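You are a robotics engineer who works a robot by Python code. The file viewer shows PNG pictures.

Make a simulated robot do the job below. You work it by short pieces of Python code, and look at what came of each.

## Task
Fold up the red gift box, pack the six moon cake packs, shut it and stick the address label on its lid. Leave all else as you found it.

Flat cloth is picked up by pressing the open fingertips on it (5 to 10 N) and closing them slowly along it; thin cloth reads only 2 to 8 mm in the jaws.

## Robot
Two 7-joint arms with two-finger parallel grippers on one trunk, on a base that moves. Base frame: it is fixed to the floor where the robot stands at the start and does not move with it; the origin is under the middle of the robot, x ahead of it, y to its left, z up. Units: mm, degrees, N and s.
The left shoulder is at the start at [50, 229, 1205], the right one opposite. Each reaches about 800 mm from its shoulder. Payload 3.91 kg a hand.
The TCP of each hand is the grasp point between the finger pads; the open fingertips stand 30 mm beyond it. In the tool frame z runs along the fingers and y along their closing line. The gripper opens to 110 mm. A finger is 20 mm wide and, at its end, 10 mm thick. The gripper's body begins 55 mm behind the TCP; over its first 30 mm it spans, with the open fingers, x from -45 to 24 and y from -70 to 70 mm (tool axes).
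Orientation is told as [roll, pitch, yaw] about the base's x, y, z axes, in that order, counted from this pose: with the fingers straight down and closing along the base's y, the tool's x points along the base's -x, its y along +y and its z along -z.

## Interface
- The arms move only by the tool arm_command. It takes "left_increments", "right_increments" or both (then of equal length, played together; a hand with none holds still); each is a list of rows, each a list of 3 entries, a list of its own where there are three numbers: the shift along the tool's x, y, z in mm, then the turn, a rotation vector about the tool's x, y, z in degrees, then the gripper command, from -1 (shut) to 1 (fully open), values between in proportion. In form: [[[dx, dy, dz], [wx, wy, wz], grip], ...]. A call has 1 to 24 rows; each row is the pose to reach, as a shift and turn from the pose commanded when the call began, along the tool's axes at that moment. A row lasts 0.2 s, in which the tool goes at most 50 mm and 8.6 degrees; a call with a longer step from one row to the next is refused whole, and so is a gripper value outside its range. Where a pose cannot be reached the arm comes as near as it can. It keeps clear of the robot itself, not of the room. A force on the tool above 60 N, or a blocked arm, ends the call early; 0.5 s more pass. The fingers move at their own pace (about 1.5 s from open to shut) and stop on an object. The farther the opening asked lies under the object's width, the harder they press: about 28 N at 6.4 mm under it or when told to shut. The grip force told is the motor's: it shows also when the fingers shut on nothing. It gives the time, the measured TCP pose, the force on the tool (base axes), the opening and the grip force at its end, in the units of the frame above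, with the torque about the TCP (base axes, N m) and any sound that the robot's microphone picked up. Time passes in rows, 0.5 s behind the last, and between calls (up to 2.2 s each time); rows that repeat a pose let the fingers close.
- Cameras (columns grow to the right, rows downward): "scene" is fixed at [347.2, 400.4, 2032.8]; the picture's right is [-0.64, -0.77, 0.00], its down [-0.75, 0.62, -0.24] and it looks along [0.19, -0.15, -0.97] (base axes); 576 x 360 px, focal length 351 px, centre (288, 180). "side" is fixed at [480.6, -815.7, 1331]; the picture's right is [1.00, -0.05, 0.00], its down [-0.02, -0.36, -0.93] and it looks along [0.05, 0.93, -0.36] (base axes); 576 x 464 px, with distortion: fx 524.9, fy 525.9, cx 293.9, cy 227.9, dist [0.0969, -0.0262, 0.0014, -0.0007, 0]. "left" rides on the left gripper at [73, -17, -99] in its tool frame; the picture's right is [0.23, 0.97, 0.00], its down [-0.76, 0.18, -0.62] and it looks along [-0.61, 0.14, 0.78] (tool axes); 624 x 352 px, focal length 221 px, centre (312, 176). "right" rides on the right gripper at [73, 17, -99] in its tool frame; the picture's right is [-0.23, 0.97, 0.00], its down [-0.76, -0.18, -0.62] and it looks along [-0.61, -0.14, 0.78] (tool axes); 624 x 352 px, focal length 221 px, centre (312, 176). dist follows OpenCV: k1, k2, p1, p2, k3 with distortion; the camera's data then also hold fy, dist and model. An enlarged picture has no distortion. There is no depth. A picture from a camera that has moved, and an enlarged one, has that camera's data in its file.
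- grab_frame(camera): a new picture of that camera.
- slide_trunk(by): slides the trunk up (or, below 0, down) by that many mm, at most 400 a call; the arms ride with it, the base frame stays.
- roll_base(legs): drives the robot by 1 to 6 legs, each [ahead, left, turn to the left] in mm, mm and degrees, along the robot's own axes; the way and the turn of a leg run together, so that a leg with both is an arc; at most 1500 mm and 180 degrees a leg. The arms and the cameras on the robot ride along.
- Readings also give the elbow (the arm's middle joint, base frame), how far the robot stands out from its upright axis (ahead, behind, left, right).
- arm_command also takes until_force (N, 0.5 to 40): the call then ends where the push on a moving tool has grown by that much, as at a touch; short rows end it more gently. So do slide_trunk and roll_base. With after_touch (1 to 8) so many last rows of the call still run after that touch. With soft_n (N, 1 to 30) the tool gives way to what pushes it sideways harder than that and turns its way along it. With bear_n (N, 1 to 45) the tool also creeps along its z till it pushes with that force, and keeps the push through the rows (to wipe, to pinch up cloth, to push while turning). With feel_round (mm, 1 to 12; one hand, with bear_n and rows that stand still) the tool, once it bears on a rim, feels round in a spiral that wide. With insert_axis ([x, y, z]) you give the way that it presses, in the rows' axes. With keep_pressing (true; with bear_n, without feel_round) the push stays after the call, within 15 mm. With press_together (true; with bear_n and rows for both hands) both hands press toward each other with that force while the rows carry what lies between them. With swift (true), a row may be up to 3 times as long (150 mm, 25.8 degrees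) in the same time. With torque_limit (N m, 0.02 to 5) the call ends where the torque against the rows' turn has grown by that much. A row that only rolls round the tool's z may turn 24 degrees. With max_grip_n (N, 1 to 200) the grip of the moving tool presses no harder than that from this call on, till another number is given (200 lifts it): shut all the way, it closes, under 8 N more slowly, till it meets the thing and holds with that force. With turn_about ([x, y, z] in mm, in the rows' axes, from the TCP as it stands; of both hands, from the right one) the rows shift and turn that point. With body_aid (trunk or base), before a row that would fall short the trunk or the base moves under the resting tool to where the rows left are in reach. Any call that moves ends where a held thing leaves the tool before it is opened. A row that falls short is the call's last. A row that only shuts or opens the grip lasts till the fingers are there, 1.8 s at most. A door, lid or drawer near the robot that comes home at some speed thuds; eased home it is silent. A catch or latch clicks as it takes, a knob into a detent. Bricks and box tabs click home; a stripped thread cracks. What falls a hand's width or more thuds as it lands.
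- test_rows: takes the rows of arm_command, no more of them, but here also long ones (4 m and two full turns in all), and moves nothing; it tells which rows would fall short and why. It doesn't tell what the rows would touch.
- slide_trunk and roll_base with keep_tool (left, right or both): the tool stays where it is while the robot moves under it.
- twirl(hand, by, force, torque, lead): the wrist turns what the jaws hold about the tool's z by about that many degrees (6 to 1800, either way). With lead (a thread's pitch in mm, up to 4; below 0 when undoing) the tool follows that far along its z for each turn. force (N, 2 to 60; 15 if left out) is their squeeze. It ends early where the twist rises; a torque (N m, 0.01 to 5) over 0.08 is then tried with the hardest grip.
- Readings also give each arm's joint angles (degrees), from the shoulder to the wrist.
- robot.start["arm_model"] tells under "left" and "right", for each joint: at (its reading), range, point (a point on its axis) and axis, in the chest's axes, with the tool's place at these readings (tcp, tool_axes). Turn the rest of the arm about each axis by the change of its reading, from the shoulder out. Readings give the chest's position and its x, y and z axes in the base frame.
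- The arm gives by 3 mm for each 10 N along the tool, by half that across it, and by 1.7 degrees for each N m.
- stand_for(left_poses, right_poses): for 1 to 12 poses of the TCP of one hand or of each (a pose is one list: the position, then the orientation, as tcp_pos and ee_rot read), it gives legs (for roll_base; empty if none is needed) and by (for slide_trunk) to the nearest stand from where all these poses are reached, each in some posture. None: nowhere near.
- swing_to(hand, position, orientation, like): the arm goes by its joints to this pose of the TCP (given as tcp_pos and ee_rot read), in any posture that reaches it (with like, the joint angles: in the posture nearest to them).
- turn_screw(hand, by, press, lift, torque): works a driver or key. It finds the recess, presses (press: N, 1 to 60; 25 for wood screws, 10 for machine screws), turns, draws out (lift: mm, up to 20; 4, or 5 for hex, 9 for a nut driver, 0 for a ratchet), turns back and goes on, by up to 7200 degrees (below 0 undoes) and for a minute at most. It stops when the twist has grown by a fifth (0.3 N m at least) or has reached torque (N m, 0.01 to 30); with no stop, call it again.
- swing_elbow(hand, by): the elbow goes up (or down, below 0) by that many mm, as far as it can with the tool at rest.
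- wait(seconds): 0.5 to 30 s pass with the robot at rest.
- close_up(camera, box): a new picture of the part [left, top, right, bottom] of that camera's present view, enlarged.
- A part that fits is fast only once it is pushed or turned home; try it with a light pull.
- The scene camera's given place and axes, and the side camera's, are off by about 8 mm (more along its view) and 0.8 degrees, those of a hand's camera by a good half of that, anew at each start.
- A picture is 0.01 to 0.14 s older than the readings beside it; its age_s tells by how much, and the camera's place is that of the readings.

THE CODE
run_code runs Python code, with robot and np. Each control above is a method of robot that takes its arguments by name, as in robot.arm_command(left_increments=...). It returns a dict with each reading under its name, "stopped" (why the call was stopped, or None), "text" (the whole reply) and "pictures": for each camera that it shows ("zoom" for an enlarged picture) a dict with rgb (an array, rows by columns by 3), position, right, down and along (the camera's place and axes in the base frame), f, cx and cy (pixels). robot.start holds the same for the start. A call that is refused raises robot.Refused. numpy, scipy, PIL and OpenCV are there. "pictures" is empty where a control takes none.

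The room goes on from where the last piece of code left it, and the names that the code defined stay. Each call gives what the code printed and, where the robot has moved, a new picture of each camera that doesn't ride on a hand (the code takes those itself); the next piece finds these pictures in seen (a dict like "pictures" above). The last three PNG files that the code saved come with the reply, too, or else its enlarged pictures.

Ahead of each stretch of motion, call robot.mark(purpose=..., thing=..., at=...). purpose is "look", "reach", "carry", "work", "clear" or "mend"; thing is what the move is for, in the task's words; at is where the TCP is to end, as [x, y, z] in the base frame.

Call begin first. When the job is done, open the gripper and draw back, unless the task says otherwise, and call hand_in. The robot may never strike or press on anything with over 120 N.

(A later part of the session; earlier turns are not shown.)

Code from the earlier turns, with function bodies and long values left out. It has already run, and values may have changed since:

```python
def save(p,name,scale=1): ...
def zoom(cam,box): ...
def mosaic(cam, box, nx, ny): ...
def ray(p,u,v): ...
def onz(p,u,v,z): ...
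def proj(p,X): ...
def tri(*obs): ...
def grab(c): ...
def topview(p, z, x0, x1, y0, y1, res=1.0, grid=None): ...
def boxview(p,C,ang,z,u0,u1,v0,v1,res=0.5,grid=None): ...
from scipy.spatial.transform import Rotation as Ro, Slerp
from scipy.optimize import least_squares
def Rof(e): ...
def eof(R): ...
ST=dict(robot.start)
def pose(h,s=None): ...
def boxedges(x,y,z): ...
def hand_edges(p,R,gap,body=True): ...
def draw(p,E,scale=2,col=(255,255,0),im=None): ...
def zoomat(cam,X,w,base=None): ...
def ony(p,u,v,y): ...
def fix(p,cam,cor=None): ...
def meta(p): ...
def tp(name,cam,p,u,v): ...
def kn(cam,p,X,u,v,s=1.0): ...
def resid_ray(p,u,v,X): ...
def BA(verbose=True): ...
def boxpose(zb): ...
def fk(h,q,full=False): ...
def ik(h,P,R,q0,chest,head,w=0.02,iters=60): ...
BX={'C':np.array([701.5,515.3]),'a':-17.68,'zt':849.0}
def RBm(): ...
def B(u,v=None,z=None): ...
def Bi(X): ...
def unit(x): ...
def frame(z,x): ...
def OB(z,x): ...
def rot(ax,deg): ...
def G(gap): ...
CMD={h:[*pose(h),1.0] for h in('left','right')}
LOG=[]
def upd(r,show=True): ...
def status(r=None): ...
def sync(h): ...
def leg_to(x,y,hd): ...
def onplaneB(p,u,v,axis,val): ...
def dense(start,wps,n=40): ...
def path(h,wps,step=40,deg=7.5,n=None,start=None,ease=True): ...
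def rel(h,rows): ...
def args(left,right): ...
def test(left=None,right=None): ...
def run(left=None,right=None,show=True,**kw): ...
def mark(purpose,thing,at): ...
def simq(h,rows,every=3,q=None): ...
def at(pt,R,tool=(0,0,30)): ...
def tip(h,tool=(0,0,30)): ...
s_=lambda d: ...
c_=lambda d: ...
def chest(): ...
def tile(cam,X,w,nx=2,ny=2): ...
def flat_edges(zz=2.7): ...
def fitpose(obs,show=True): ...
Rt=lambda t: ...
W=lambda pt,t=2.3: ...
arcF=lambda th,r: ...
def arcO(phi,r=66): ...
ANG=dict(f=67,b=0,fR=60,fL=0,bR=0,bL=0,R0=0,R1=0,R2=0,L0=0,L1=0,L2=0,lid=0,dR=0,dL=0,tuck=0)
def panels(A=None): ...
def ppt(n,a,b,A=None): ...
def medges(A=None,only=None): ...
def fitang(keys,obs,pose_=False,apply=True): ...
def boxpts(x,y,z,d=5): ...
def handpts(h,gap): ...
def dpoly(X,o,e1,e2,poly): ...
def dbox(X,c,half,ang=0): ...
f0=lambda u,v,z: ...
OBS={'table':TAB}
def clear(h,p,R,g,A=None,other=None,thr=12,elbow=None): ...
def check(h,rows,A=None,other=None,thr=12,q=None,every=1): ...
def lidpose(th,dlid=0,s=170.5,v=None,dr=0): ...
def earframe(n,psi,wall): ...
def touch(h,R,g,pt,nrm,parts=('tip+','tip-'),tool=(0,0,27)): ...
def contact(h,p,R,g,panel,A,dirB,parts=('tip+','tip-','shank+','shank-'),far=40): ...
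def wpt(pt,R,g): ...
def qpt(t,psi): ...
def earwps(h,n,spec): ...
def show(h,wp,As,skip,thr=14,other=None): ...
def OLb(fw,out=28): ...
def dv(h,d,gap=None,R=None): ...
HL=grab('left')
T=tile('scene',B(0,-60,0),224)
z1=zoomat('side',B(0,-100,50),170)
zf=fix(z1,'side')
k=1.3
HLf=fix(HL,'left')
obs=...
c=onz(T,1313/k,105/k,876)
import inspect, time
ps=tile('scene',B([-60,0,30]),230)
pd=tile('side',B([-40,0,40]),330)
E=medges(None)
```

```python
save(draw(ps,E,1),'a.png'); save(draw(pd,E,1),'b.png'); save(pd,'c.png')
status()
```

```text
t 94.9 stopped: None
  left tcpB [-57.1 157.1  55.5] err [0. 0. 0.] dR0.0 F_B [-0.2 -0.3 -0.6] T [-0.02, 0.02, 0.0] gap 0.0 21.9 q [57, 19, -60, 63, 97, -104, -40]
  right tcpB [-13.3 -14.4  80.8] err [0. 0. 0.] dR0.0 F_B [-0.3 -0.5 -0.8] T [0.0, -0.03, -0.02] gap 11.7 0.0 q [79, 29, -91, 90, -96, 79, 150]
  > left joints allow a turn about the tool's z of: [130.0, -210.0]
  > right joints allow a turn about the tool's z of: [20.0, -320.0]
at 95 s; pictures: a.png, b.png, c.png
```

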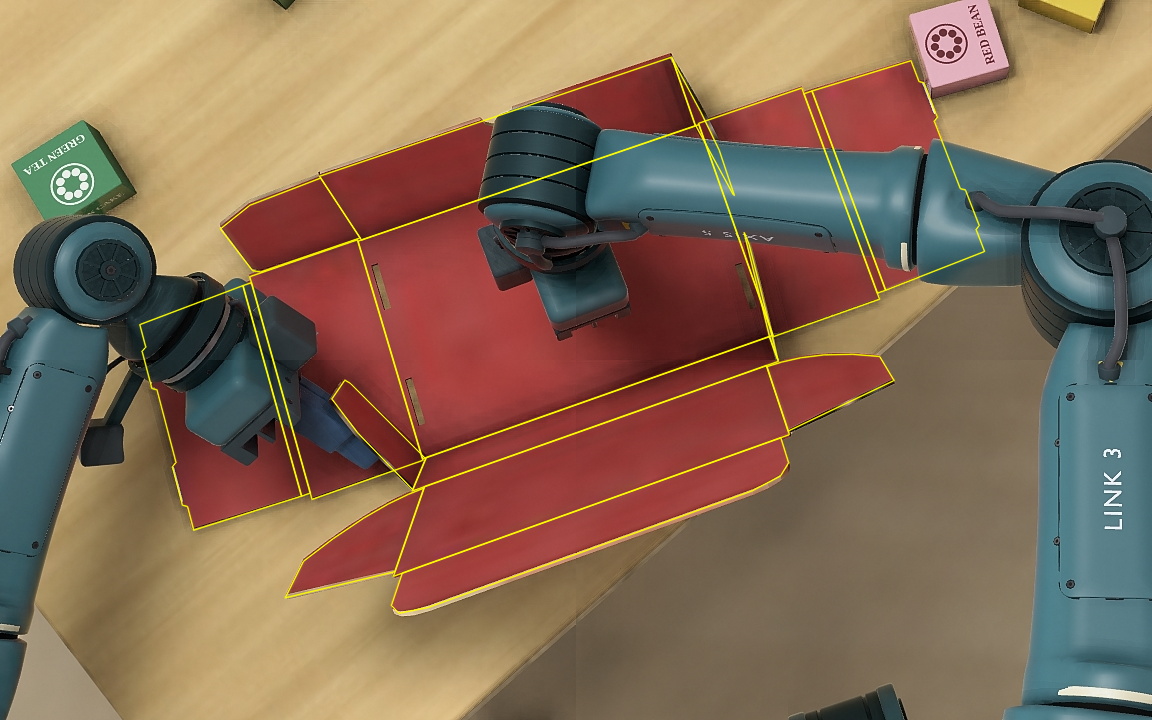

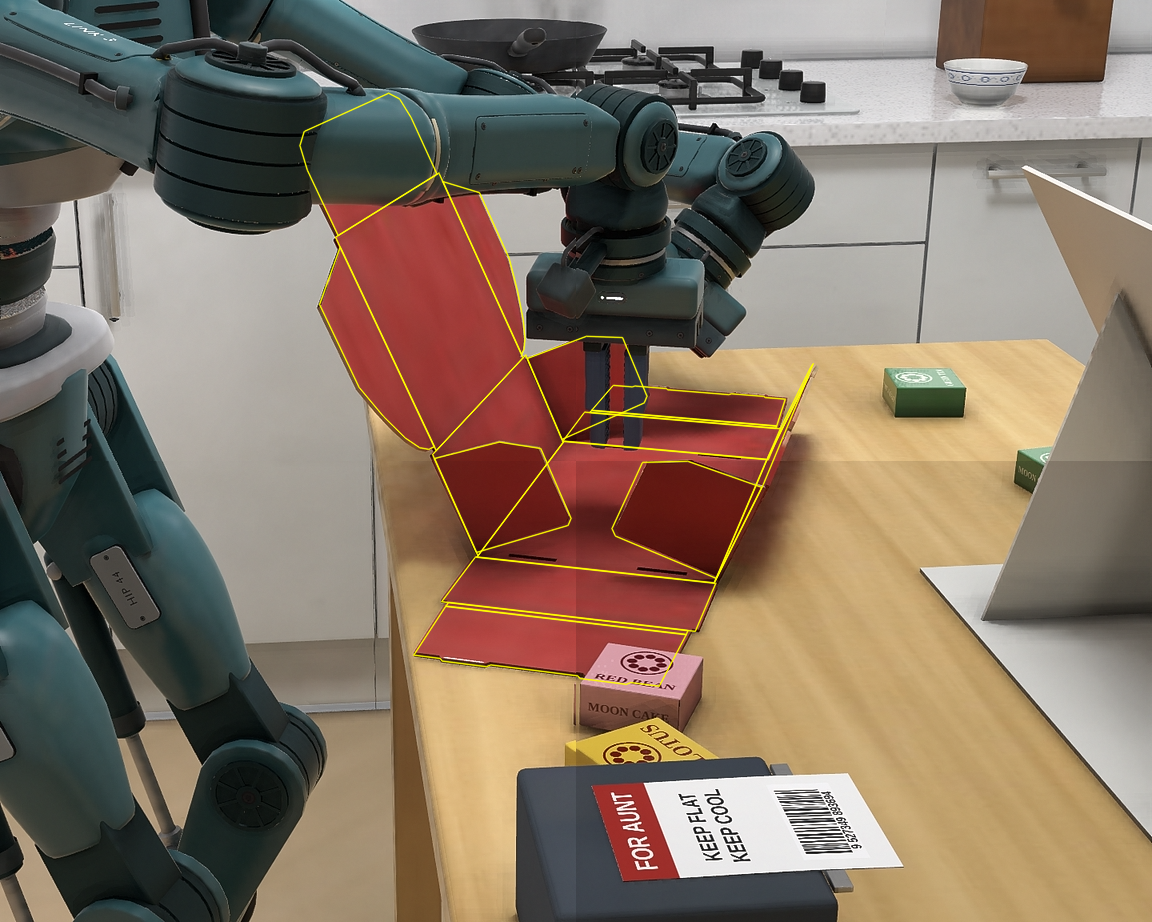

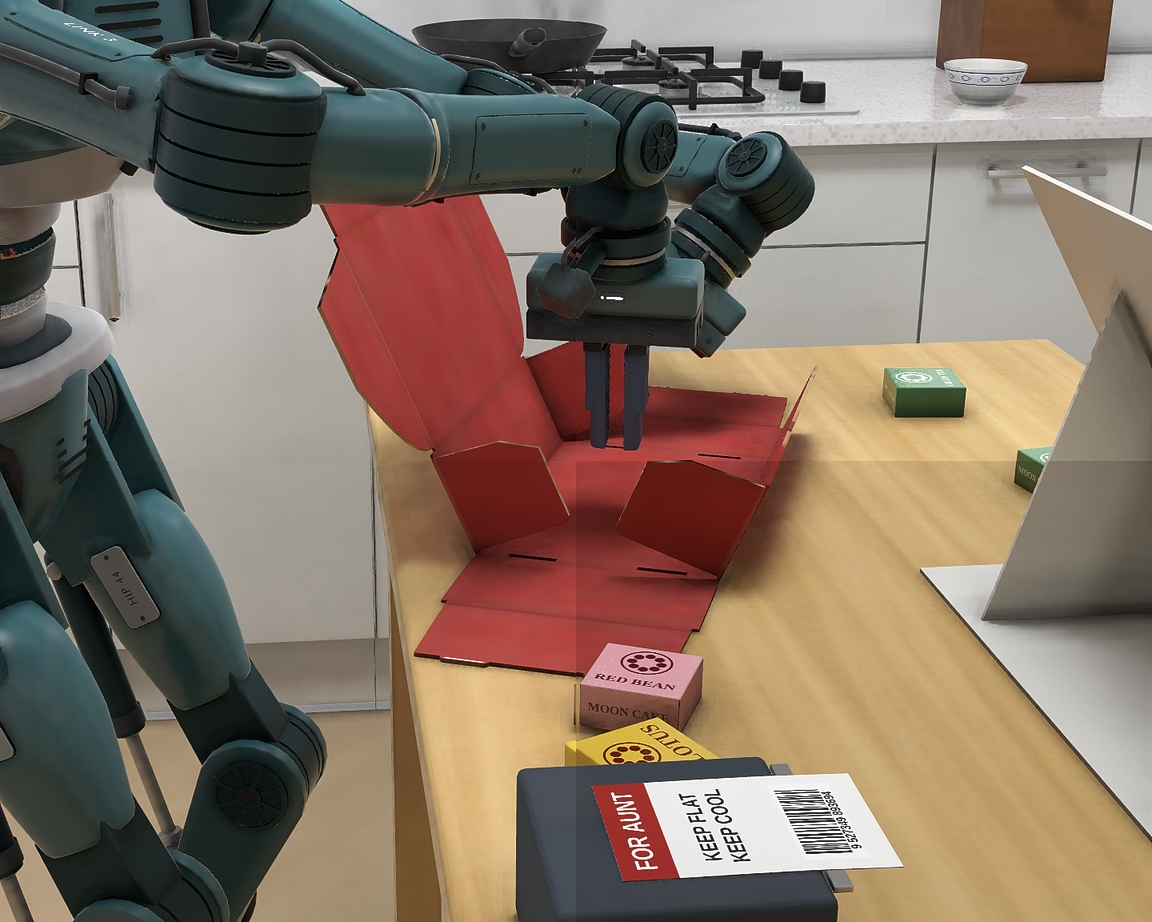

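```python
z=zoomat('side',B(tip('right')+[0,0,35]),60); save(z,'a.png',2)
pl=grab('left'); save(pl,'b.png',2)
for l in LOG:
    print(l.get('time_s'),l.get('stopped'),'L',np.round(Bi(l['left_tcp_pos'])).tolist(),np.round(np.array(l['left_force'])@RBm(),1).tolist(),'R',np.round(Bi(l['right_tcp_pos'])).tolist(),np.round(np.array(l['right_force'])@RBm(),1).tolist())
print([ (j['range']) for j in robot.start['arm_model']['left']['joints']] if 'joints' in robot.start['arm_model']['left'] else robot.start['arm_model']['left'])
```

```text
6.7 None L [-403.0, 630.0, 225.0] [-0.8, -0.9, 0.1] R [-323.0, -255.0, 231.0] [0.9, 0.2, 0.6]
12.4 None L [-285.0, 600.0, 225.0] [-0.5, 0.1, -0.5] R [-206.0, -284.0, 232.0] [0.2, 0.2, 0.1]
16.1 None L [-30.0, 200.0, 52.0] [-1.1, 0.2, -0.3] R [94.0, 25.0, 54.0] [-0.4, 0.0, -0.3]
17.8 stopped in row 6 (left hand): the force on the tool changed by as much as was asked; the commanded pose now lies on the row's line, as far along as the tool got L [-29.0, 201.0, 34.0] [-0.4, -0.3, 0.9] R [94.0, 26.0, 54.0] [0.2, 0.2, 0.1]
19.0 None L [-30.0, 201.0, 33.0] [-5.2, 3.8, 16.5] R [92.0, 26.0, 56.0] [0.7, 0.7, 0.2]
20.7 None L [-29.0, 200.0, 32.0] [-5.4, 3.1, 16.6] R [79.0, 25.0, 35.0] [3.5, 0.3, 0.4]
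23.8 None L [-29.0, 200.0, 32.0] [-4.4, 4.8, 17.5] R [40.0, 23.0, 98.0] [0.8, -0.0, 0.3]
24.7 None L [-29.0, 200.0, 32.0] [-7.8, 7.0, 31.1] R [40.0, 23.0, 98.0] [-1.1, -1.1, 0.3]
26.9 None L [-29.0, 199.0, 32.0] [-8.2, 7.2, 31.5] R [76.0, 31.0, 32.0] [5.3, 0.1, 1.1]
27.6 None L [-29.0, 199.0, 32.0] [-7.9, 7.2, 31.0] R [76.0, 31.0, 32.0] [3.9, -0.2, 5.0]
30.2 None L [-29.0, 199.0, 33.0] [-7.8, 6.7, 30.8] R [47.0, 32.0, 88.0] [-0.1, -1.0, -0.7]
33.7 None L [-29.0, 199.0, 33.0] [-7.6, 5.9, 31.6] R [55.0, 32.0, 83.0] [15.2, -0.1, 7.0]
36.0 None L [-29.0, 199.0, 33.0] [-7.1, 5.1, 29.8] R [-31.0, 31.0, 92.0] [0.8, -0.1, 3.7]
37.5 None L [-29.0, 199.0, 33.0] [-7.5, 5.3, 30.1] R [5.0, 32.0, 100.0] [1.2, 0.5, -1.2]
39.0 None L [-29.0, 199.0, 33.0] [-6.9, 6.4, 29.6] R [-46.0, 29.0, 80.0] [2.7, -0.7, 3.6]
40.8 None L [-29.0, 199.0, 33.0] [-6.6, 4.7, 30.4] R [9.0, 30.0, 100.0] [0.7, -0.5, -0.2]
42.5 None L [-29.0, 199.0, 33.0] [-6.4, 5.3, 30.4] R [42.0, -70.0, 68.0] [0.6, 0.1, -0.4]
45.1 None L [-29.0, 200.0, 32.0] [-6.9, 5.5, 30.0] R [-30.0, -12.0, 76.0] [-0.3, -0.6, -0.3]
46.2 None L [-29.0, 200.0, 32.0] [-6.3, 5.3, 30.8] R [-32.0, -76.0, 90.0] [-0.2, 0.7, -0.1]
49.4 None L [-28.0, 200.0, 32.0] [-4.2, 4.6, 29.5] R [-15.0, 28.0, 45.0] [-3.5, -1.1, -1.7]
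51.1 None L [-28.0, 200.0, 32.0] [-4.8, 4.0, 30.2] R [-62.0, -83.0, 98.0] [-0.4, -0.6, -0.8]
55.6 None L [-32.0, 348.0, 38.0] [0.5, 1.0, -0.1] R [-268.0, -76.0, 2.0] [-1.0, 0.1, 0.4]
56.8 None L [-32.0, 349.0, 32.0] [-6.8, 1.5, 25.1] R [-270.0, -77.0, 1.0] [-0.1, -1.0, -0.6]
59.6 None L [-30.0, 346.0, 32.0] [-3.7, 1.1, 23.3] R [-188.0, -77.0, 145.0] [-1.8, -2.5, 0.1]
60.2 None L [-30.0, 346.0, 32.0] [-7.1, 0.9, 37.0] R [-189.0, -76.0, 145.0] [-0.9, -2.9, -0.9]
63.0 None L [-30.0, 346.0, 32.0] [-8.6, 0.3, 38.4] R [36.0, -66.0, 121.0] [3.0, -2.6, 5.8]
64.0 None L [-30.0, 346.0, 32.0] [-8.0, -0.2, 37.4] R [52.0, -64.0, 100.0] [0.4, -1.1, 9.9]
68.1 None L [-30.0, 346.0, 32.0] [-7.8, 0.8, 36.4] R [-184.0, -78.0, 144.0] [-2.3, 0.3, 0.0]
70.7 None L [-30.0, 346.0, 32.0] [-8.8, -0.5, 38.6] R [-179.0, -128.0, 143.0] [-0.4, -0.0, 0.5]
74.0 None L [-30.0, 346.0, 32.0] [-8.2, 0.5, 37.2] R [-148.0, -90.0, 47.0] [0.4, 0.3, -0.6]
77.4 None L [-30.0, 346.0, 32.0] [-7.7, -0.3, 37.7] R [-71.0, 26.0, 45.0] [0.3, 0.1, 0.6]
80.5 None L [-29.0, 346.0, 32.0] [-7.1, -0.5, 37.5] R [-5.0, -26.0, 146.0] [-1.0, 0.5, -0.7]
83.5 None L [-30.0, 346.0, 32.0] [-7.3, -0.6, 36.9] R [-13.0, 15.0, 96.0] [-1.3, 1.9, 8.4]
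84.6 None L [-30.0, 346.0, 32.0] [-5.2, -1.4, 36.5] R [-13.0, 18.0, 91.0] [-1.7, 7.3, 17.6]
88.9 None L [-137.0, 280.0, 54.0] [-0.9, 1.2, -0.4] R [-11.0, 19.0, 87.0] [-3.0, 4.9, 22.3]
90.6 None L [-136.0, 279.0, 54.0] [0.1, -0.6, -0.3] R [-11.0, -11.0, 87.0] [-0.3, 3.9, 13.0]
94.9 None L [-57.0, 157.0, 56.0] [-0.2, -0.3, -0.6] R [-13.0, -14.0, 81.0] [-0.3, -0.5, -0.8]
{'at': [48.72, 121.45, -55.25, 114.09, 107.75, -80.11, -2.51], 'range': [[-66.0, 170.0], [-23.0, 147.0], [-147.0, 147.0], [2.0, 144.0], [-164.0, 164.0], [-115.0, 115.0], [-172.0, 172.0]], 'point': [[50.0, 164.6, 0.0], [50.0, 229.0, 0.0], [13.5, 308.3, 32.0], [-53.5, 502.0, 106.0], [41.2, 525.3, 95.5], [242.0, 534.1, 60.5], [242.0, 534.1, 5.5]], 'axis': [[0.0, -1.0, 0.0], [0.6598, 0.0, 0.7514], [0.392, -0.8531, -0.3442], [-0.1767, 0.2974, -0.9383], [-0.9842, -0.0432, 0.1717], [0.0438, -0.999, 0.0], [-0.0001, 0.0, 1.0]], 'slides': [False, False, False, False, False, False, False], 'tcp': [242.0, 534.1, -129.5], 'tool_axes': [[-1.0, 0.0, -0.0001], [0.0, 1.0, 0.0], [0.0001, 0.0, -1.0]]}
at 95 s; pictures: a.png, b.png
```

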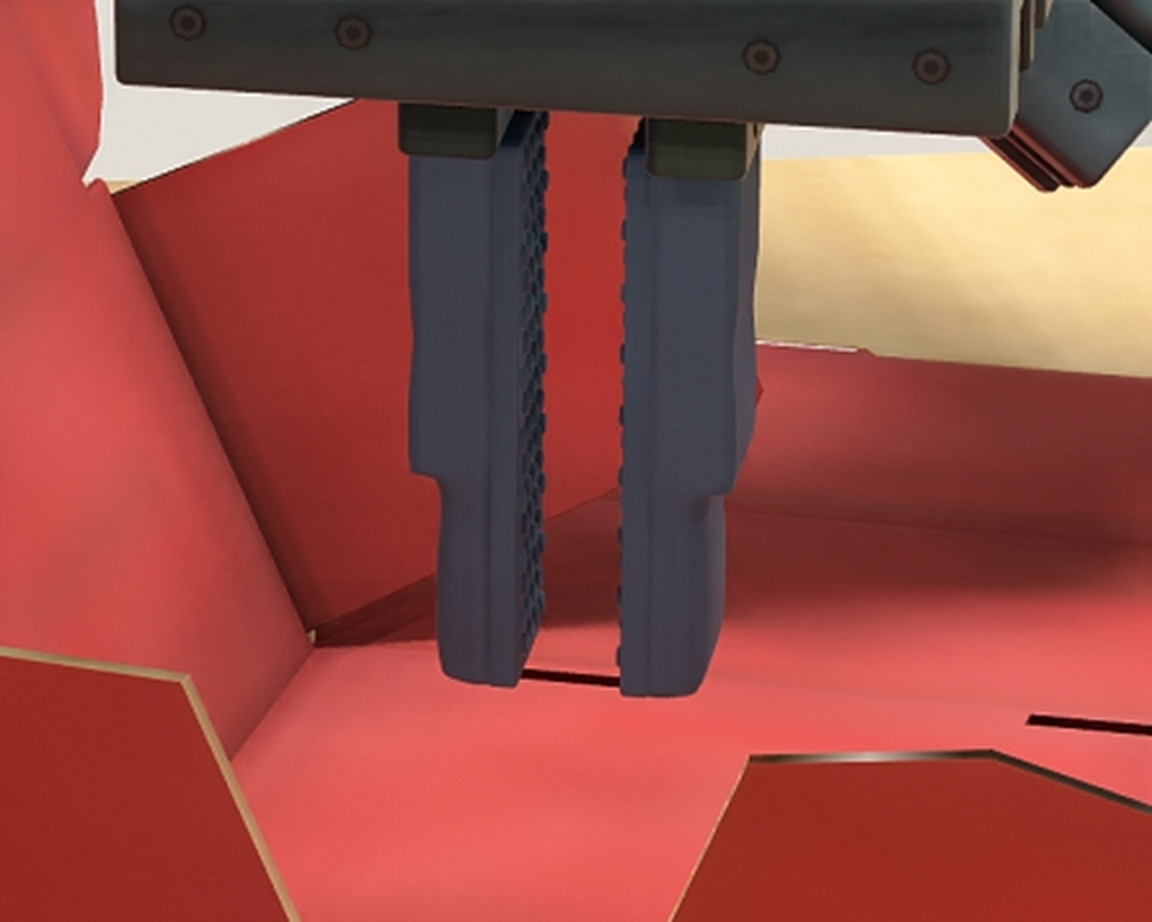

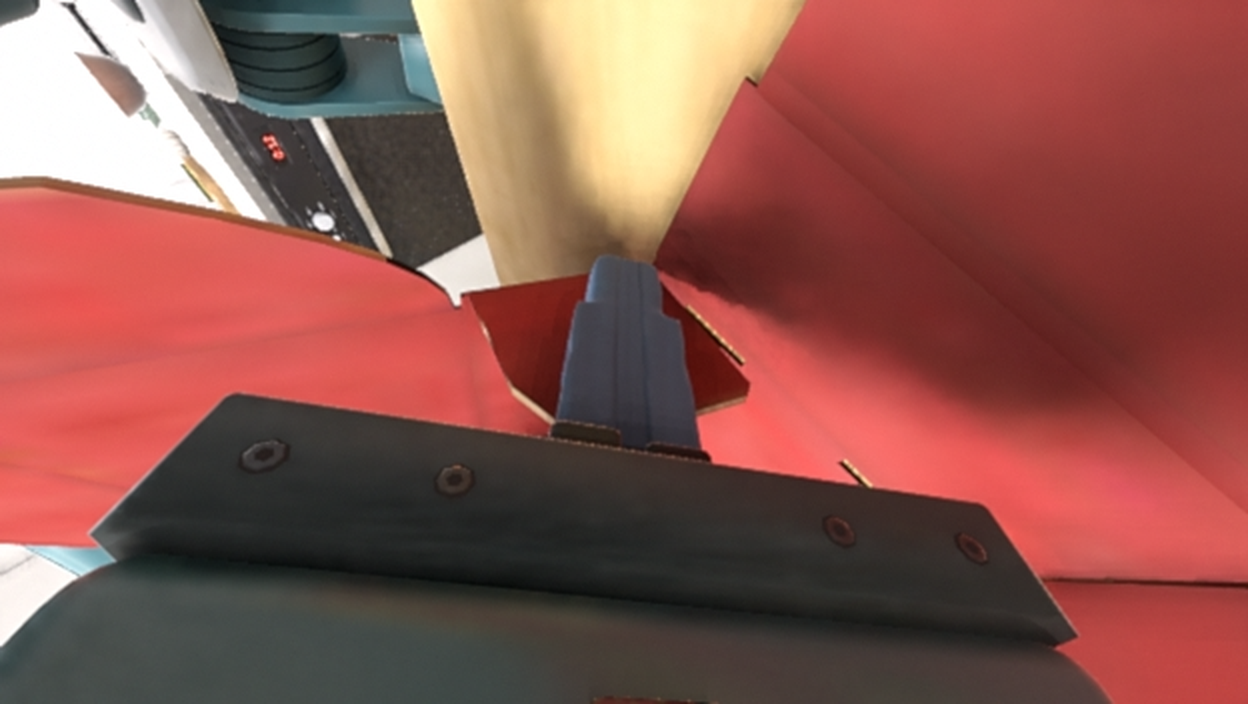

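```python
RF=OB([-s_(1),0,-c_(1)],[0,-1,0])
vh=-65
wps=[[at([35,-42,79],RF),RF,G(32)],[at([84,-62,86],RF),RF,G(46)],[at([95,vh,62],RF),RF,G(46)],[at([95,vh,5],RF),RF,G(46)]]
rowsR=path('right',wps,step=36)
# close: inner pad stays near the wall's foot
for g,u,zz in((38,94,4),(28,89.5,3.5),(18,84.5,3.3),(8,80.5,3.2),(0,79.6,3),(0,79.6,0),(0,79.6,-4),(0,79.6,-7)):
    rowsR.append([at([u,vh,zz],RF),RF,G(g)])
print(len(rowsR))
check('right',rowsR,other=CMD['left'],thr=10)
simq('right',rowsR,every=4)
test(right=rowsR)
```

```text
15
r 6 [ 96. -65.  35.]  [(2.6, 'tip+', 'base'), (4.4, 'tip-', 'table'), (5.4, 'tip+', 'table'), (7.0, 'tip+', 'f')]
r 7 [ 95. -65.  34.]  [(1.5, 'tip+', 'base'), (3.5, 'tip-', 'table'), (3.9, 'tip+', 'f'), (4.3, 'tip+', 'table'), (6.1, 'shank-', 'f')]
r 8 [ 90. -65.  33.]  [(-0.7, 'shank-', 'f'), (0.9, 'tip+', 'base'), (3.1, 'tip-', 'table'), (3.2, 'tip+', 'f'), (3.7, 'tip+', 'table')]
r 9 [ 85. -65.  33.]  [(-1.2, 'shank-', 'f'), (0.7, 'tip+', 'base'), (1.2, 'tip-', 'f'), (3.0, 'tip-', 'table'), (3.1, 'tip+', 'f'), (3.5, 'tip+', 'table')]
r 10 [ 81. -65.  33.]  [(-1.4, 'shank-', 'f'), (-1.1, 'tip-', 'f'), (0.5, 'tip+', 'base'), (2.1, 'tip+', 'f'), (3.0, 'tip-', 'table'), (3.3, 'tip+', 'table')]
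r 11 [ 80. -65.  33.]  [(-1.2, 'tip-', 'f'), (-1.0, 'shank-', 'f'), (-0.9, 'tip+', 'f'), (0.2, 'tip+', 'base'), (0.2, 'tip-', 'base'), (2.8, 'tip-', 'table')]
r 12 [ 80. -65.  30.]  [(-1.2, 'shank-', 'f'), (-1.2, 'tip-', 'f'), (-0.9, 'tip+', 'f'), (-0.2, 'tip+', 'base'), (-0.2, 'tip-', 'table'), (0.0, 'tip+', 'table')]
r 13 [ 80. -65.  26.]  [(-4.2, 'tip-', 'table'), (-4.0, 'tip+', 'table'), (-1.3, 'tip+', 'f'), (-1.3, 'tip-', 'f'), (-1.2, 'shank-', 'f'), (-0.6, 'tip+', 'base')]
r 14 [ 80. -65.  23.]  [(-7.2, 'tip-', 'table'), (-7.0, 'tip+', 'table'), (-1.4, 'shank-', 'f'), (-1.3, 'tip+', 'f'), (-1.3, 'tip-', 'f'), (-0.4, 'tip+', 'base')]
0 tcp [  9.2 -28.2  97.5] q [82, 28, -90, 84, -94, 83, 147] e 0.0 0.0 elb [-159. -285.  315.] wr [ 12. -39. 287.]
4 tcp [ 95.5 -65.   80.4] q [82, 18, -91, 55, -94, 83, 129] e 0.0 0.0 elb [-144. -237.  311.] wr [ 99. -65. 270.]
8 tcp [ 90.  -65.   33.5] q [77, 18, -92, 53, -95, 79, 129] e 0.0 0.0 elb [-148. -233.  289.] wr [ 93. -65. 223.]
12 tcp [ 80.1 -65.   30. ] q [77, 19, -93, 57, -96, 78, 131] e 0.0 0.0 elb [-150. -242.  287.] wr [ 84. -65. 220.]
14 tcp [ 80.1 -65.   23. ] q [76, 19, -93, 56, -96, 78, 131] e 0.0 0.0 elb [-150. -240.  284.] wr [ 84. -65. 213.]
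test(15): every row is in reach
at 95 s; pictures: scene, side
```

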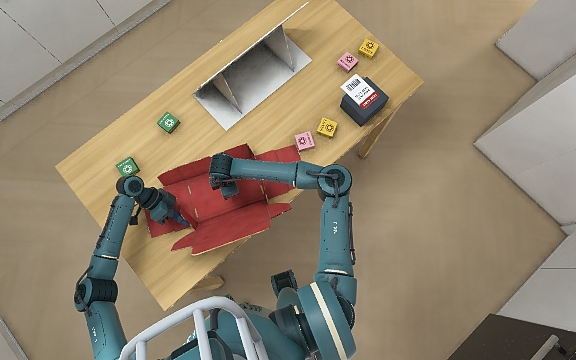

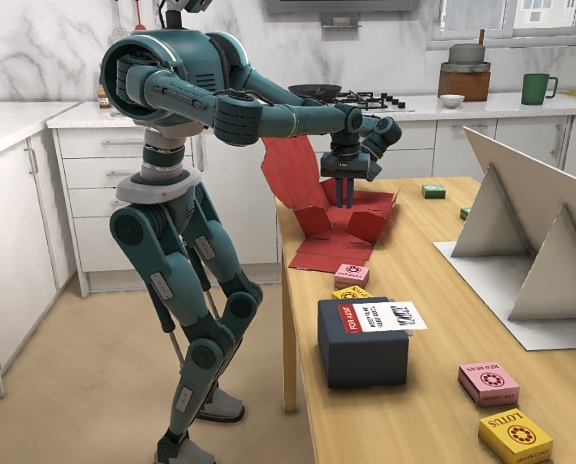

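```python
mark('reach','red gift box: front wall, to hold it upright',rowsR[-1][0])
r=run(right=rowsR)
print('tipR',tip('right'),'z axis',pose('right')[1][:,2]@RBm(),'x',pose('right')[1][:,0]@RBm(),'elbow',Bi(ST['right_elbow']) if 'right_elbow' in ST else [k for k in ST if 'elbow' in k])
ANG['f']=89
ps=tile('scene',B([-40,0,30]),220); pd=tile('side',B([-20,0,40]),260)
E=medges(None)
save(draw(ps,E,1),'a.png'); save(draw(pd,E,1),'b.png')
```

```text
t 98.7 stopped: None
  left tcpB [-58.2 157.   57.3] err [-1.1  0.3  1.8] dR0.2 F_B [-0.4  0.9  0.2] T [0.02, 0.02, 0.0] gap 0.0 21.9 q [57, 19, -60, 63, 97, -104, -40]
  right tcpB [ 80.1 -66.3  34.5] err [-0.4 -1.2 11.5] dR0.5 F_B [-1.6 -3.4 20.3] T [-0.08, 0.12, 0.02] gap 2.5 27.8 q [77, 19, -92, 57, -96, 79, 131]
  > right joints allow a turn about the tool's z of: [40.0, -300.0]
tipR [ 79.8 -66.5   4.5] z axis [-0. -0. -1.] x [-0. -1.  0.] elbow [-151.9 -243.5  285. ]
at 99 s; pictures: scene, side, a.png, b.png
```

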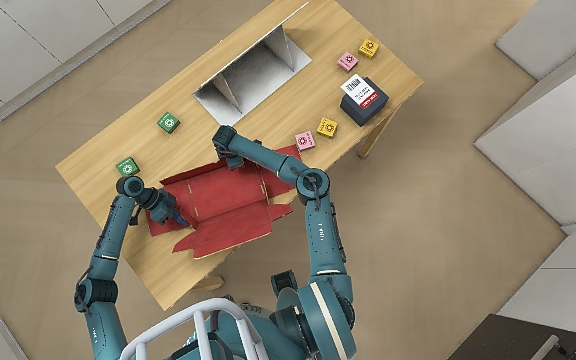

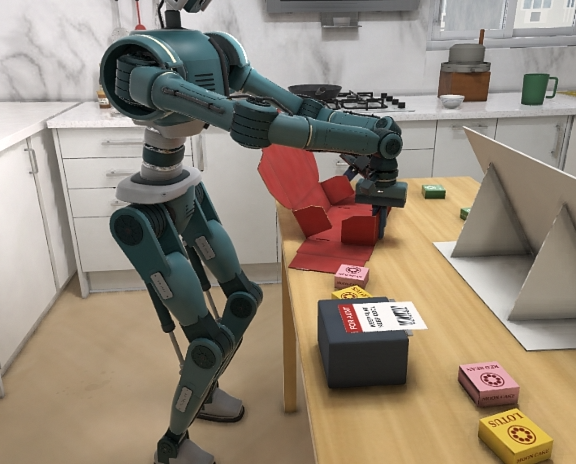

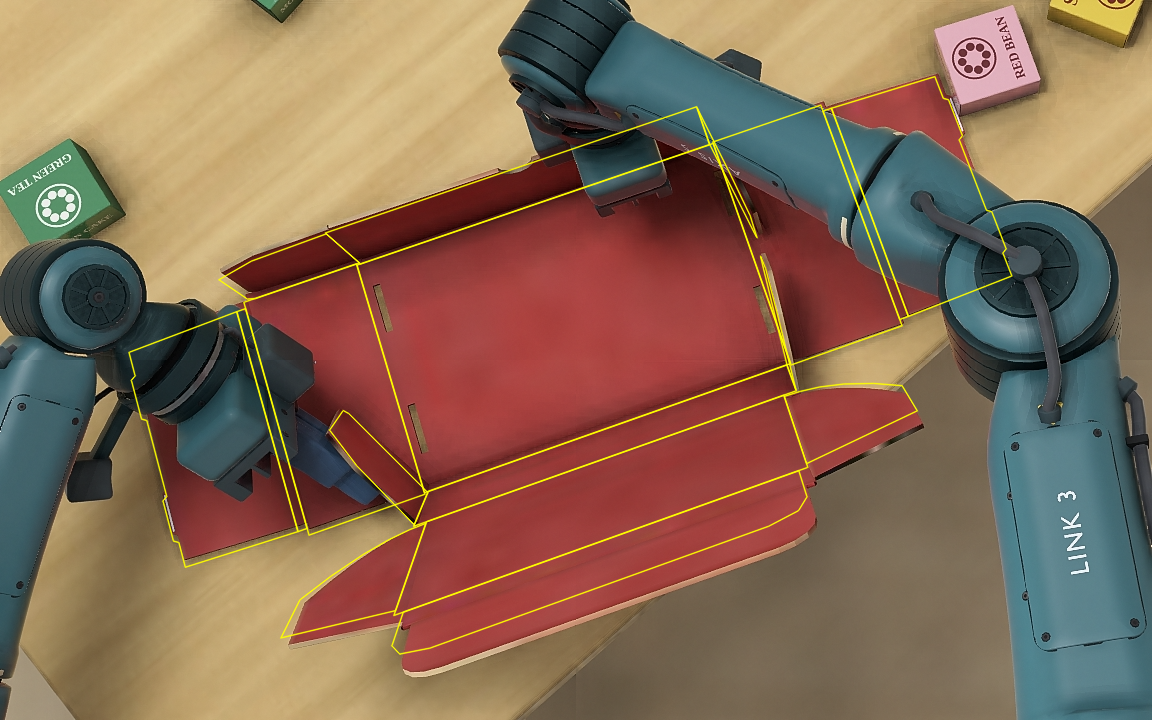

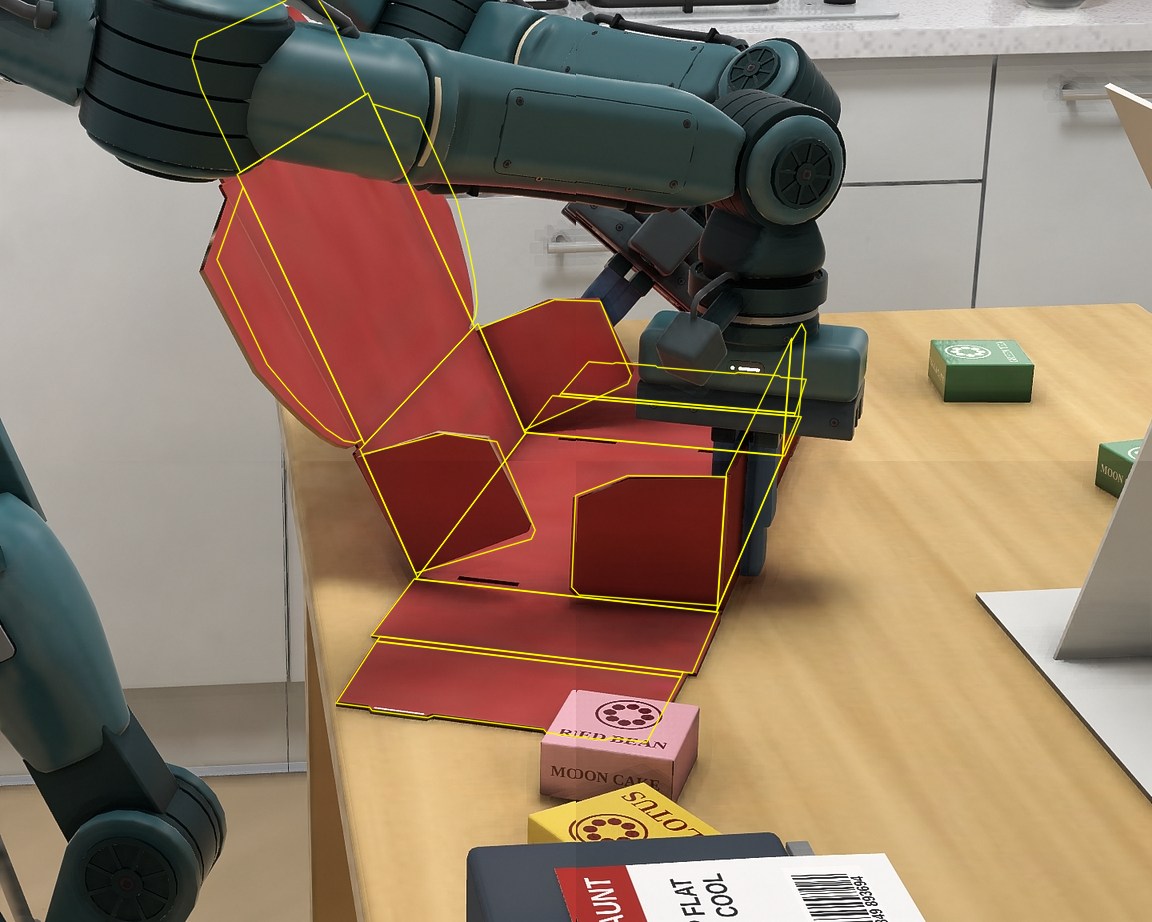

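```python
from scipy.ndimage import map_coordinates, gaussian_filter
def redness(p):
    f=p['rgb'].astype(float)+8; return gaussian_filter(f[...,1]/f[...,0],0.7)   # ~0.35 red, ~0.82 wood, >1 robot
def edgefit(pics,segs,keys=(),pose_=True,rng=12,it=3,apply=True):
    "segs: (panel,(a0,b0),(a1,b1)) silhouette edges against non-red ground"
    C0,a0=BX['C'].copy(),BX['a'];keys=list(keys);x=np.array([ANG[k] for k in keys]+[0,0,0.]);Rs=[redness(p) for p in pics]
    def setx(x):
        BX.update(C=C0+x[-3:-1]*pose_,a=a0+x[-1]*pose_);return panels(dict(zip(keys,x)))
    def pt(P,n,ab): o,e1,e2,_=P[n];return B(o+ab[0]*e1+ab[1]*e2)
    for k in range(it):
        P=setx(x);obs=[]
        for p,Rm in zip(pics,Rs):
            for n,q0,q1 in segs:
                q0=np.array(q0,float);q1=np.array(q1,float);cen=proj(p,pt(P,n,P[n][3].mean(0)))[0]
                A_,B_=proj(p,[pt(P,n,q0),pt(P,n,q1)]);d=(B_-A_)/np.linalg.norm(B_-A_);nn=np.array([-d[1],d[0]])
                if (A_-cen)@nn<0: nn=-nn
                for t in np.linspace(.08,.92,max(3,int(np.linalg.norm(q1-q0)/6))):
                    ab=q0+t*(q1-q0);c=proj(p,pt(P,n,ab))[0];s=np.arange(-rng,rng+.01,.25);xy=c+s[:,None]*nn-.5
                    if xy.min()<0 or xy[:,0].max()>Rm.shape[1]-1 or xy[:,1].max()>Rm.shape[0]-1: continue
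                    v=map_coordinates(Rm,[xy[:,1],xy[:,0]],order=1);a,b=v[:8].mean(),v[-8:].mean()
                    if a>.52 or not(.68<b<.98): continue
                    i=np.argmax(v>(a+b)/2);obs.append((p,n,ab,c+s[i]*nn,nn))
        def f(x):
            P=setx(x);return np.array([(proj(p,pt(P,n,ab))[0]-m)@nn for p,n,ab,m,nn in obs]+list(1e-3*x[-3:]))
        s=least_squares(f,x,loss='soft_l1',f_scale=1.0);x=s.x;rng=max(7,rng*0.7)
    res=f(x)[:-3];print('n',len(obs),'med|res| %.2f'%np.median(np.abs(res)),dict(zip(keys,np.round(x,1).tolist())),'dC(box)',np.round(np.r_[x[-3:-1],0]@RBm(),1)[:2],'da %.2f'%x[-1],{n:round(float(np.median([r for r,o in zip(res,obs) if o[1]==n])),1) for n in set(o[1] for o in obs)})
    if apply: ANG.update(zip(keys,x))
    else: BX.update(C=C0,a=a0)
def sidesegs(sd): return [(sd+'0',(80.5,0),(80.5,76.5)),(sd+'0',(-80.5,0),(-80.5,76.5)),(sd+'2',(76,0),(73.5,73)),(sd+'2',(-76,0),(-73.5,73)),(sd+'2',(-26,73),(26,73)),(sd+'2',(57,73),(73,73)),(sd+'2',(-57,73),(-73,73))]
edgefit([ps],sidesegs('L')+sidesegs('R'),rng=14,apply=False)
edgefit([pd],sidesegs('R')+sidesegs('L'),rng=10,apply=False)
edgefit([ps,pd],sidesegs('R')+sidesegs('L'),rng=12,apply=False)
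save(ps,'a.png')
```

```text
n 62 med|res| 0.61 {} dC(box) [ 2.4 -1.4] da -0.28 {'R0': -0.6, 'R2': -1.0, 'L0': -0.2, 'L2': -0.2}
n 50 med|res| 1.52 {} dC(box) [ 6.8 -3.9] da -1.69 {'R0': -2.8, 'R2': -0.3, 'L2': -4.0}
n 118 med|res| 1.50 {} dC(box) [ 2.3 -2.1] da -0.36 {'R0': -2.9, 'R2': -1.7, 'L0': -0.6, 'L2': -0.5}
at 99 s; pictures: a.png
```

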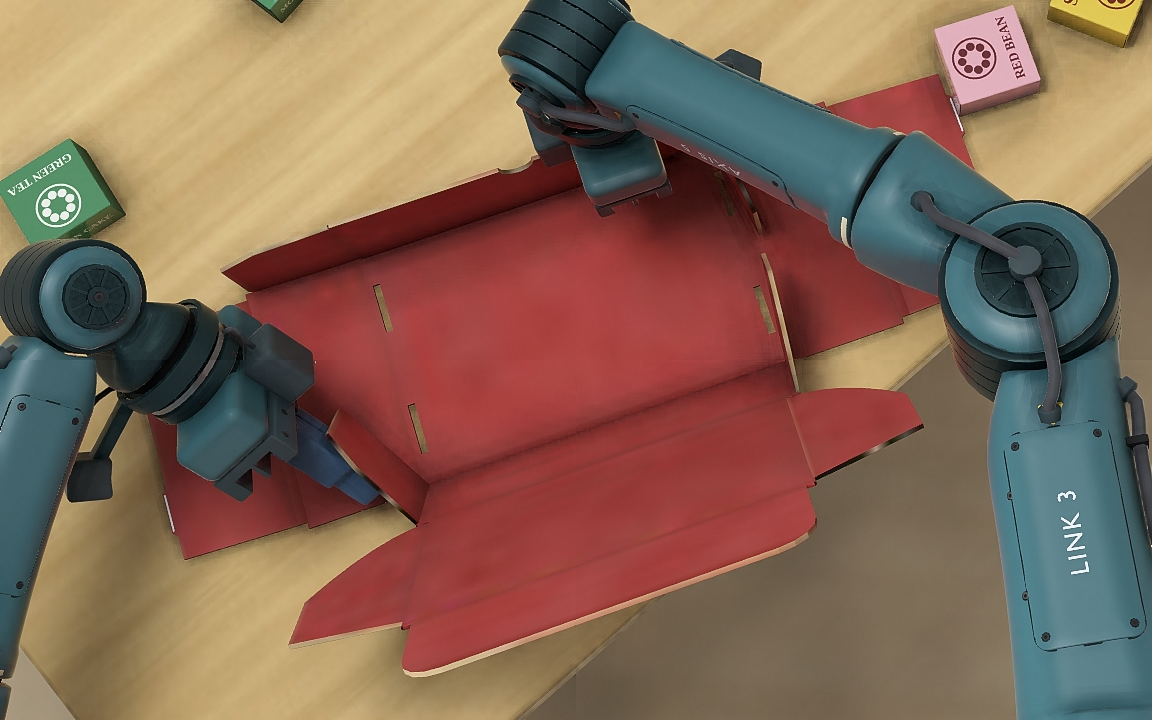

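```python
BX.update(C=BX['C']+(RBm()@[0.6,-1.4,0])[:2],a=BX['a']-0.3)
fitang(['b','lid','bL','bR'],[(ps,290,645,'dL',66,125),(ps,305,603,'dL',66,68),(ps,922,427,'dR',66,125),(ps,905,393,'dR',66,68),(ps,405,628,'lid',113,155),(ps,812,486,'lid',-113,155),(ps,416,523,'b',121,75.5),(ps,798,393,'b',-121,75.5),(ps,328,432,'bL',74.5,57),(ps,339,410,'bL',74.5,6.5),(ps,764,254,'bR',74.5,57),(pd,201,270,'dR',66,125),(pd,357,453,'b',-121,75.5),(pd,499,438,'bR',74.5,57),(pd,600,300,'bL',74.5,57)])
print(clear('right',*pose('right'),-0.95,None,None,40,ST['right_elbow'] if isinstance(ST['right_elbow'],np.ndarray) else np.array(ST['right_elbow'])))
print(Bi(np.array(ST['left_elbow'])),Bi(np.array(ST['chest position'])), ST.get('trunk'), [k for k in ST])
z=zoomat('side',B([-190,-120,220]),130); save(z,'a.png',2)
```

```text
{'b': 66.1, 'lid': -5.7, 'bL': 64.2, 'bR': 85.3} pose [] res [2.2 0.9 1.2 0.4 2.1 1.6 1.1 2.1 1.2 1.3 8.5 1.7 2.5 2.3 1.6]
[(-0.4, 'shank-', 'f'), (-0.2, 'tip-', 'f'), (-0.0, 'tip+', 'f'), (0.1, 'shank+', 'f'), (1.7, 'tip+', 'base'), (1.9, 'tip-', 'base'), (4.3, 'tip-', 'table'), (4.5, 'tip+', 'table'), (12.1, 'body', 'f'), (29.7, 'shank+', 'base'), (29.7, 'shank-', 'base'), (32.2, 'shank-', 'table'), (32.5, 'shank+', 'table'), (35.0, 'body', 'fR')]
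[-213.3  385.4  202. ] [-506.7   55.9  354.6] None ['stopped', 'text', 'time_s', 'left_tcp_pos', 'left_ee_rot', 'left_force', 'left_ft_torque', 'left_finger_gap', 'left_finger_force', 'left_joint angles', 'left_elbow', 'right_tcp_pos', 'right_ee_rot', 'right_force', 'right_ft_torque', 'right_finger_gap', 'right_finger_force', 'right_joint angles', 'right_elbow', 'trunk travel left (down, up)', 'robot x, y, heading', 'stands out', 'chest position', 'chest axes', 'pictures', 'arm_model', "left joints allow a turn about the tool's z of", "right joints allow a turn about the tool's z of", 'stopped in row 6 (left hand)', 'left_mean force', 'left_still pressing with', 'right_mean force', 'the trunk leant on something, up to 6 N', 'right_still pressing with']
at 99 s; pictures: a.png
```

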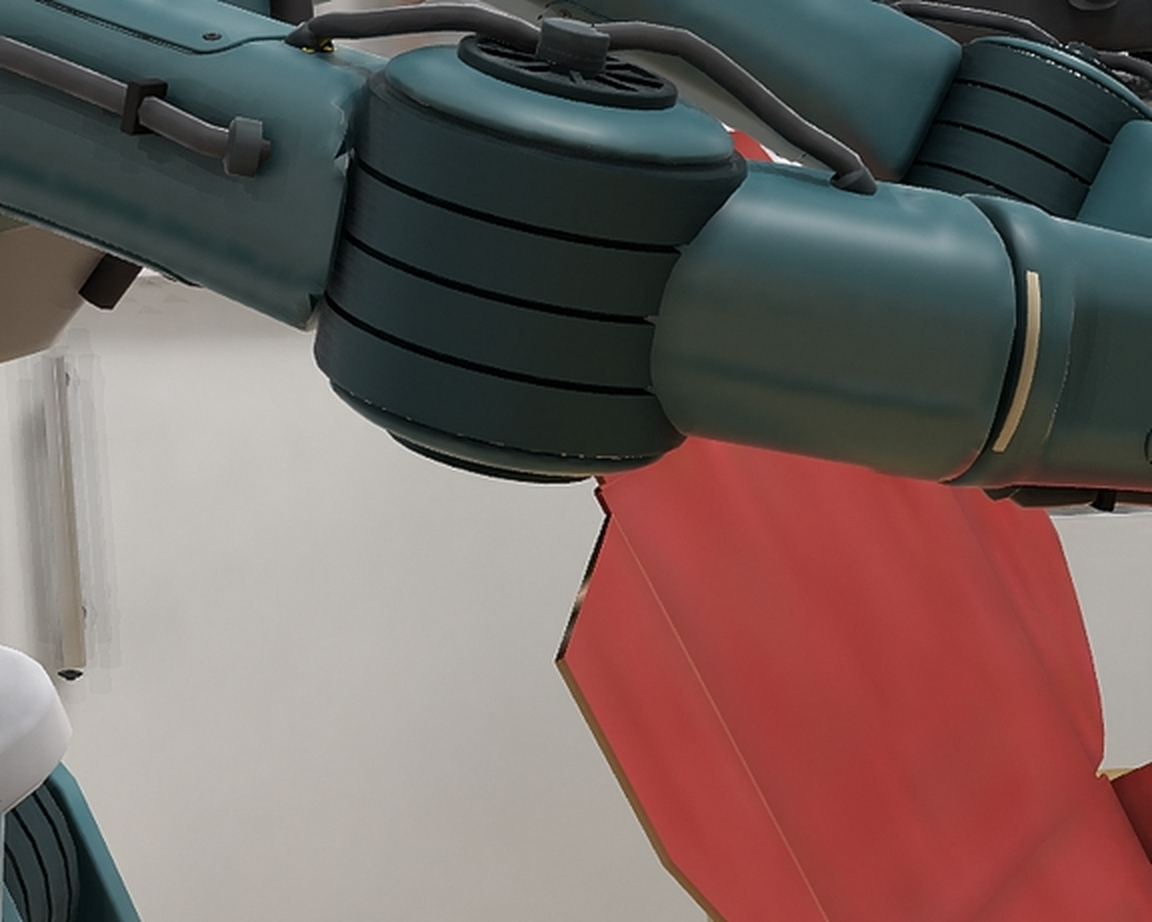

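```python
ANG['f']=89.3; sync('left')
spec=[(76,42,24,OLb(30,30)),(95,51,19,OLb(22,30)),(120,56,16,OLb(15,30)),(145,56,16,OLb(13,28)),(167,56,16,OLb(12,26))]
wb,Ab=earwps('left','bL',spec)
show('left',wb,Ab,['bL'],other=[*pose('right'),-0.95])
def OLv(out,fw=0): return OB([s_(fw),-s_(out)*c_(fw),-c_(out)*c_(fw)],[1,0,0])
def Omix(R0,R1,t): return Slerp([0,1],Ro.from_matrix([R0,R1]))(t).as_matrix()
Rf=OLv(10,4)
specf=[(p,56,38,Rf) for p in(-6,20,50,80,110,140,167)]
wf,Af=earwps('left','fL',specf)
R0=wb[-1][1]
tr=[wpt([-38,80,38],Omix(R0,Rf,.18),-1),wpt([0,112,78],Omix(R0,Rf,.42),-1),wpt([52,158,90],Omix(R0,Rf,.7),-1),wpt([94,178,82],Omix(R0,Rf,.9),-1),wpt([103,179,55],Rf,-1)]
show('left',tr,[{'bL':a} for a in(135,95,85,85,85)],[],other=[*pose('right'),-0.95])
ANG['bL']=85
show('left',wf,Af,['fL'],other=[*pose('right'),-0.95])
ANG['bL']=64.2
rowsB=path('left',wb,step=20,deg=6,ease=True)
print(len(rowsB)); test(left=rowsB)
```

```text
{'bL': 76} [-60. 142.  37.] q [58, 19, -59, 62, 95, -102, -45]  []
{'bL': 95} [-41. 127.  34.] q [58, 19, -59, 66, 91, -95, -46]  []
{'bL': 120} [-34. 103.  29.] q [56, 20, -59, 72, 87, -88, -45]  []
{'bL': 145} [-46.  83.  24.] q [55, 19, -61, 77, 83, -86, -41]  [(13.9, 'tip+', 'base')]
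{'bL': 167} [-63.  65.  20.] q [55, 18, -63, 81, 80, -85, -36]  [(10.9, 'tip-', 'b'), (11.0, 'tip+', 'base'), (13.3, 'tip-', 'base'), (13.8, 'tip+', 'table')]
{'bL': 135} [-38.  80.  38.] q [60, 16, -64, 76, 80, -89, -55]  [(-1.4, 'tip-', 'bL'), (0.4, 'tip+', 'bL'), (11.3, 'shank-', 'bL')]
{'bL': 95} [  0. 112.  78.] q [67, 16, -65, 71, 81, -94, -79]  []
{'bL': 85} [ 52. 158.  90.] q [73, 17, -67, 63, 78, -93, -113]  []
{'bL': 85} [ 94. 178.  82.] q [75, 14, -69, 53, 75, -88, -138]  [(11.5, 'tip+', 'fL'), (12.0, 'tip-', 'fL')]
{'bL': 85} [103. 179.  55.] q [73, 14, -70, 52, 74, -83, -148]  [(10.3, 'tip+', 'fL'), (10.5, 'tip-', 'fL')]
{'fL': -6} [101. 172.  37.] q [72, 13, -71, 51, 73, -81, -148]  []
{'fL': 20} [ 76. 183.  36.] q [69, 20, -71, 63, 73, -82, -143]  []
{'fL': 50} [ 50. 170.  36.] q [68, 22, -72, 71, 72, -82, -137]  []
{'fL': 80} [ 32. 144.  37.] q [67, 21, -72, 76, 71, -83, -132]  []
{'fL': 110} [ 18. 114.  36.] q [67, 18, -73, 78, 69, -83, -127]  []
{'fL': 140} [33. 88. 36.] q [68, 13, -74, 71, 69, -83, -128]  []
{'fL': 167} [56. 73. 35.] q [70, 7, -74, 60, 70, -81, -133]  [(12.8, 'tip+', 'f'), (12.8, 'tip-', 'f')]
8
test(8): every row is in reach
at 99 s; pictures: scene, side
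```

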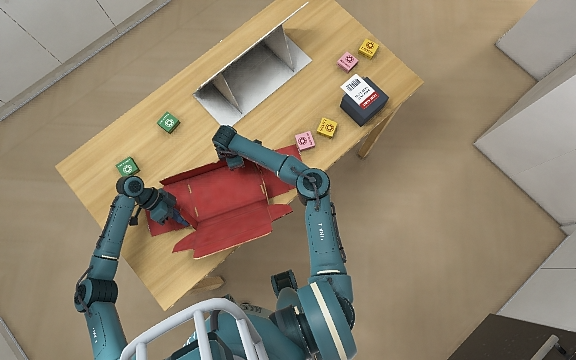

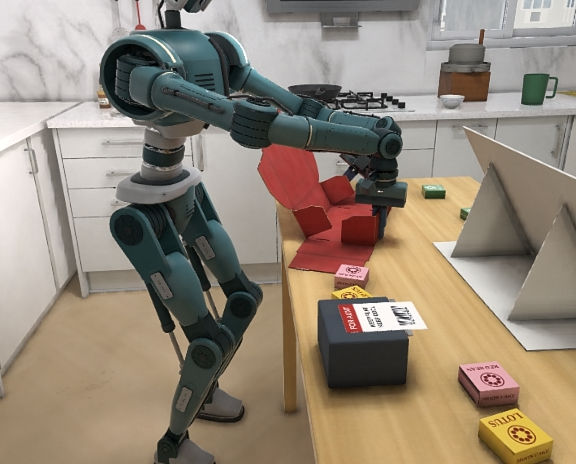

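```python
mark('work','red gift box: left back ear',rowsB[-1][0])
r=run(left=rowsB)
ps=tile('scene',B([-40,40,30]),180); ANG['bL']=167
save(draw(ps,medges(None),1),'a.png'); pl=grab('left'); save(pl,'b.png',2)
```

```text
t 101.4 stopped: None
  left tcpB [-54.9  76.8  46.1] err [ 1.2 -1.4 -0.5] dR0.4 F_B [ 0.2 -0.   0.7] T [-0.02, 0.02, -0.01] gap 0.0 21.7 q [55, 18, -64, 80, 81, -85, -37]
  right tcpB [ 80.  -64.5  34.5] err [-0.3 -1.2 11.5] dR0.5 F_B [-1.4 -2.8 20.5] T [-0.03, 0.14, 0.01] gap 2.5 28.4 q [77, 19, -92, 57, -96, 79, 131]
  > left joints allow a turn about the tool's z of: [130.0, -210.0]
at 101 s; pictures: scene, side, a.png, b.png
```

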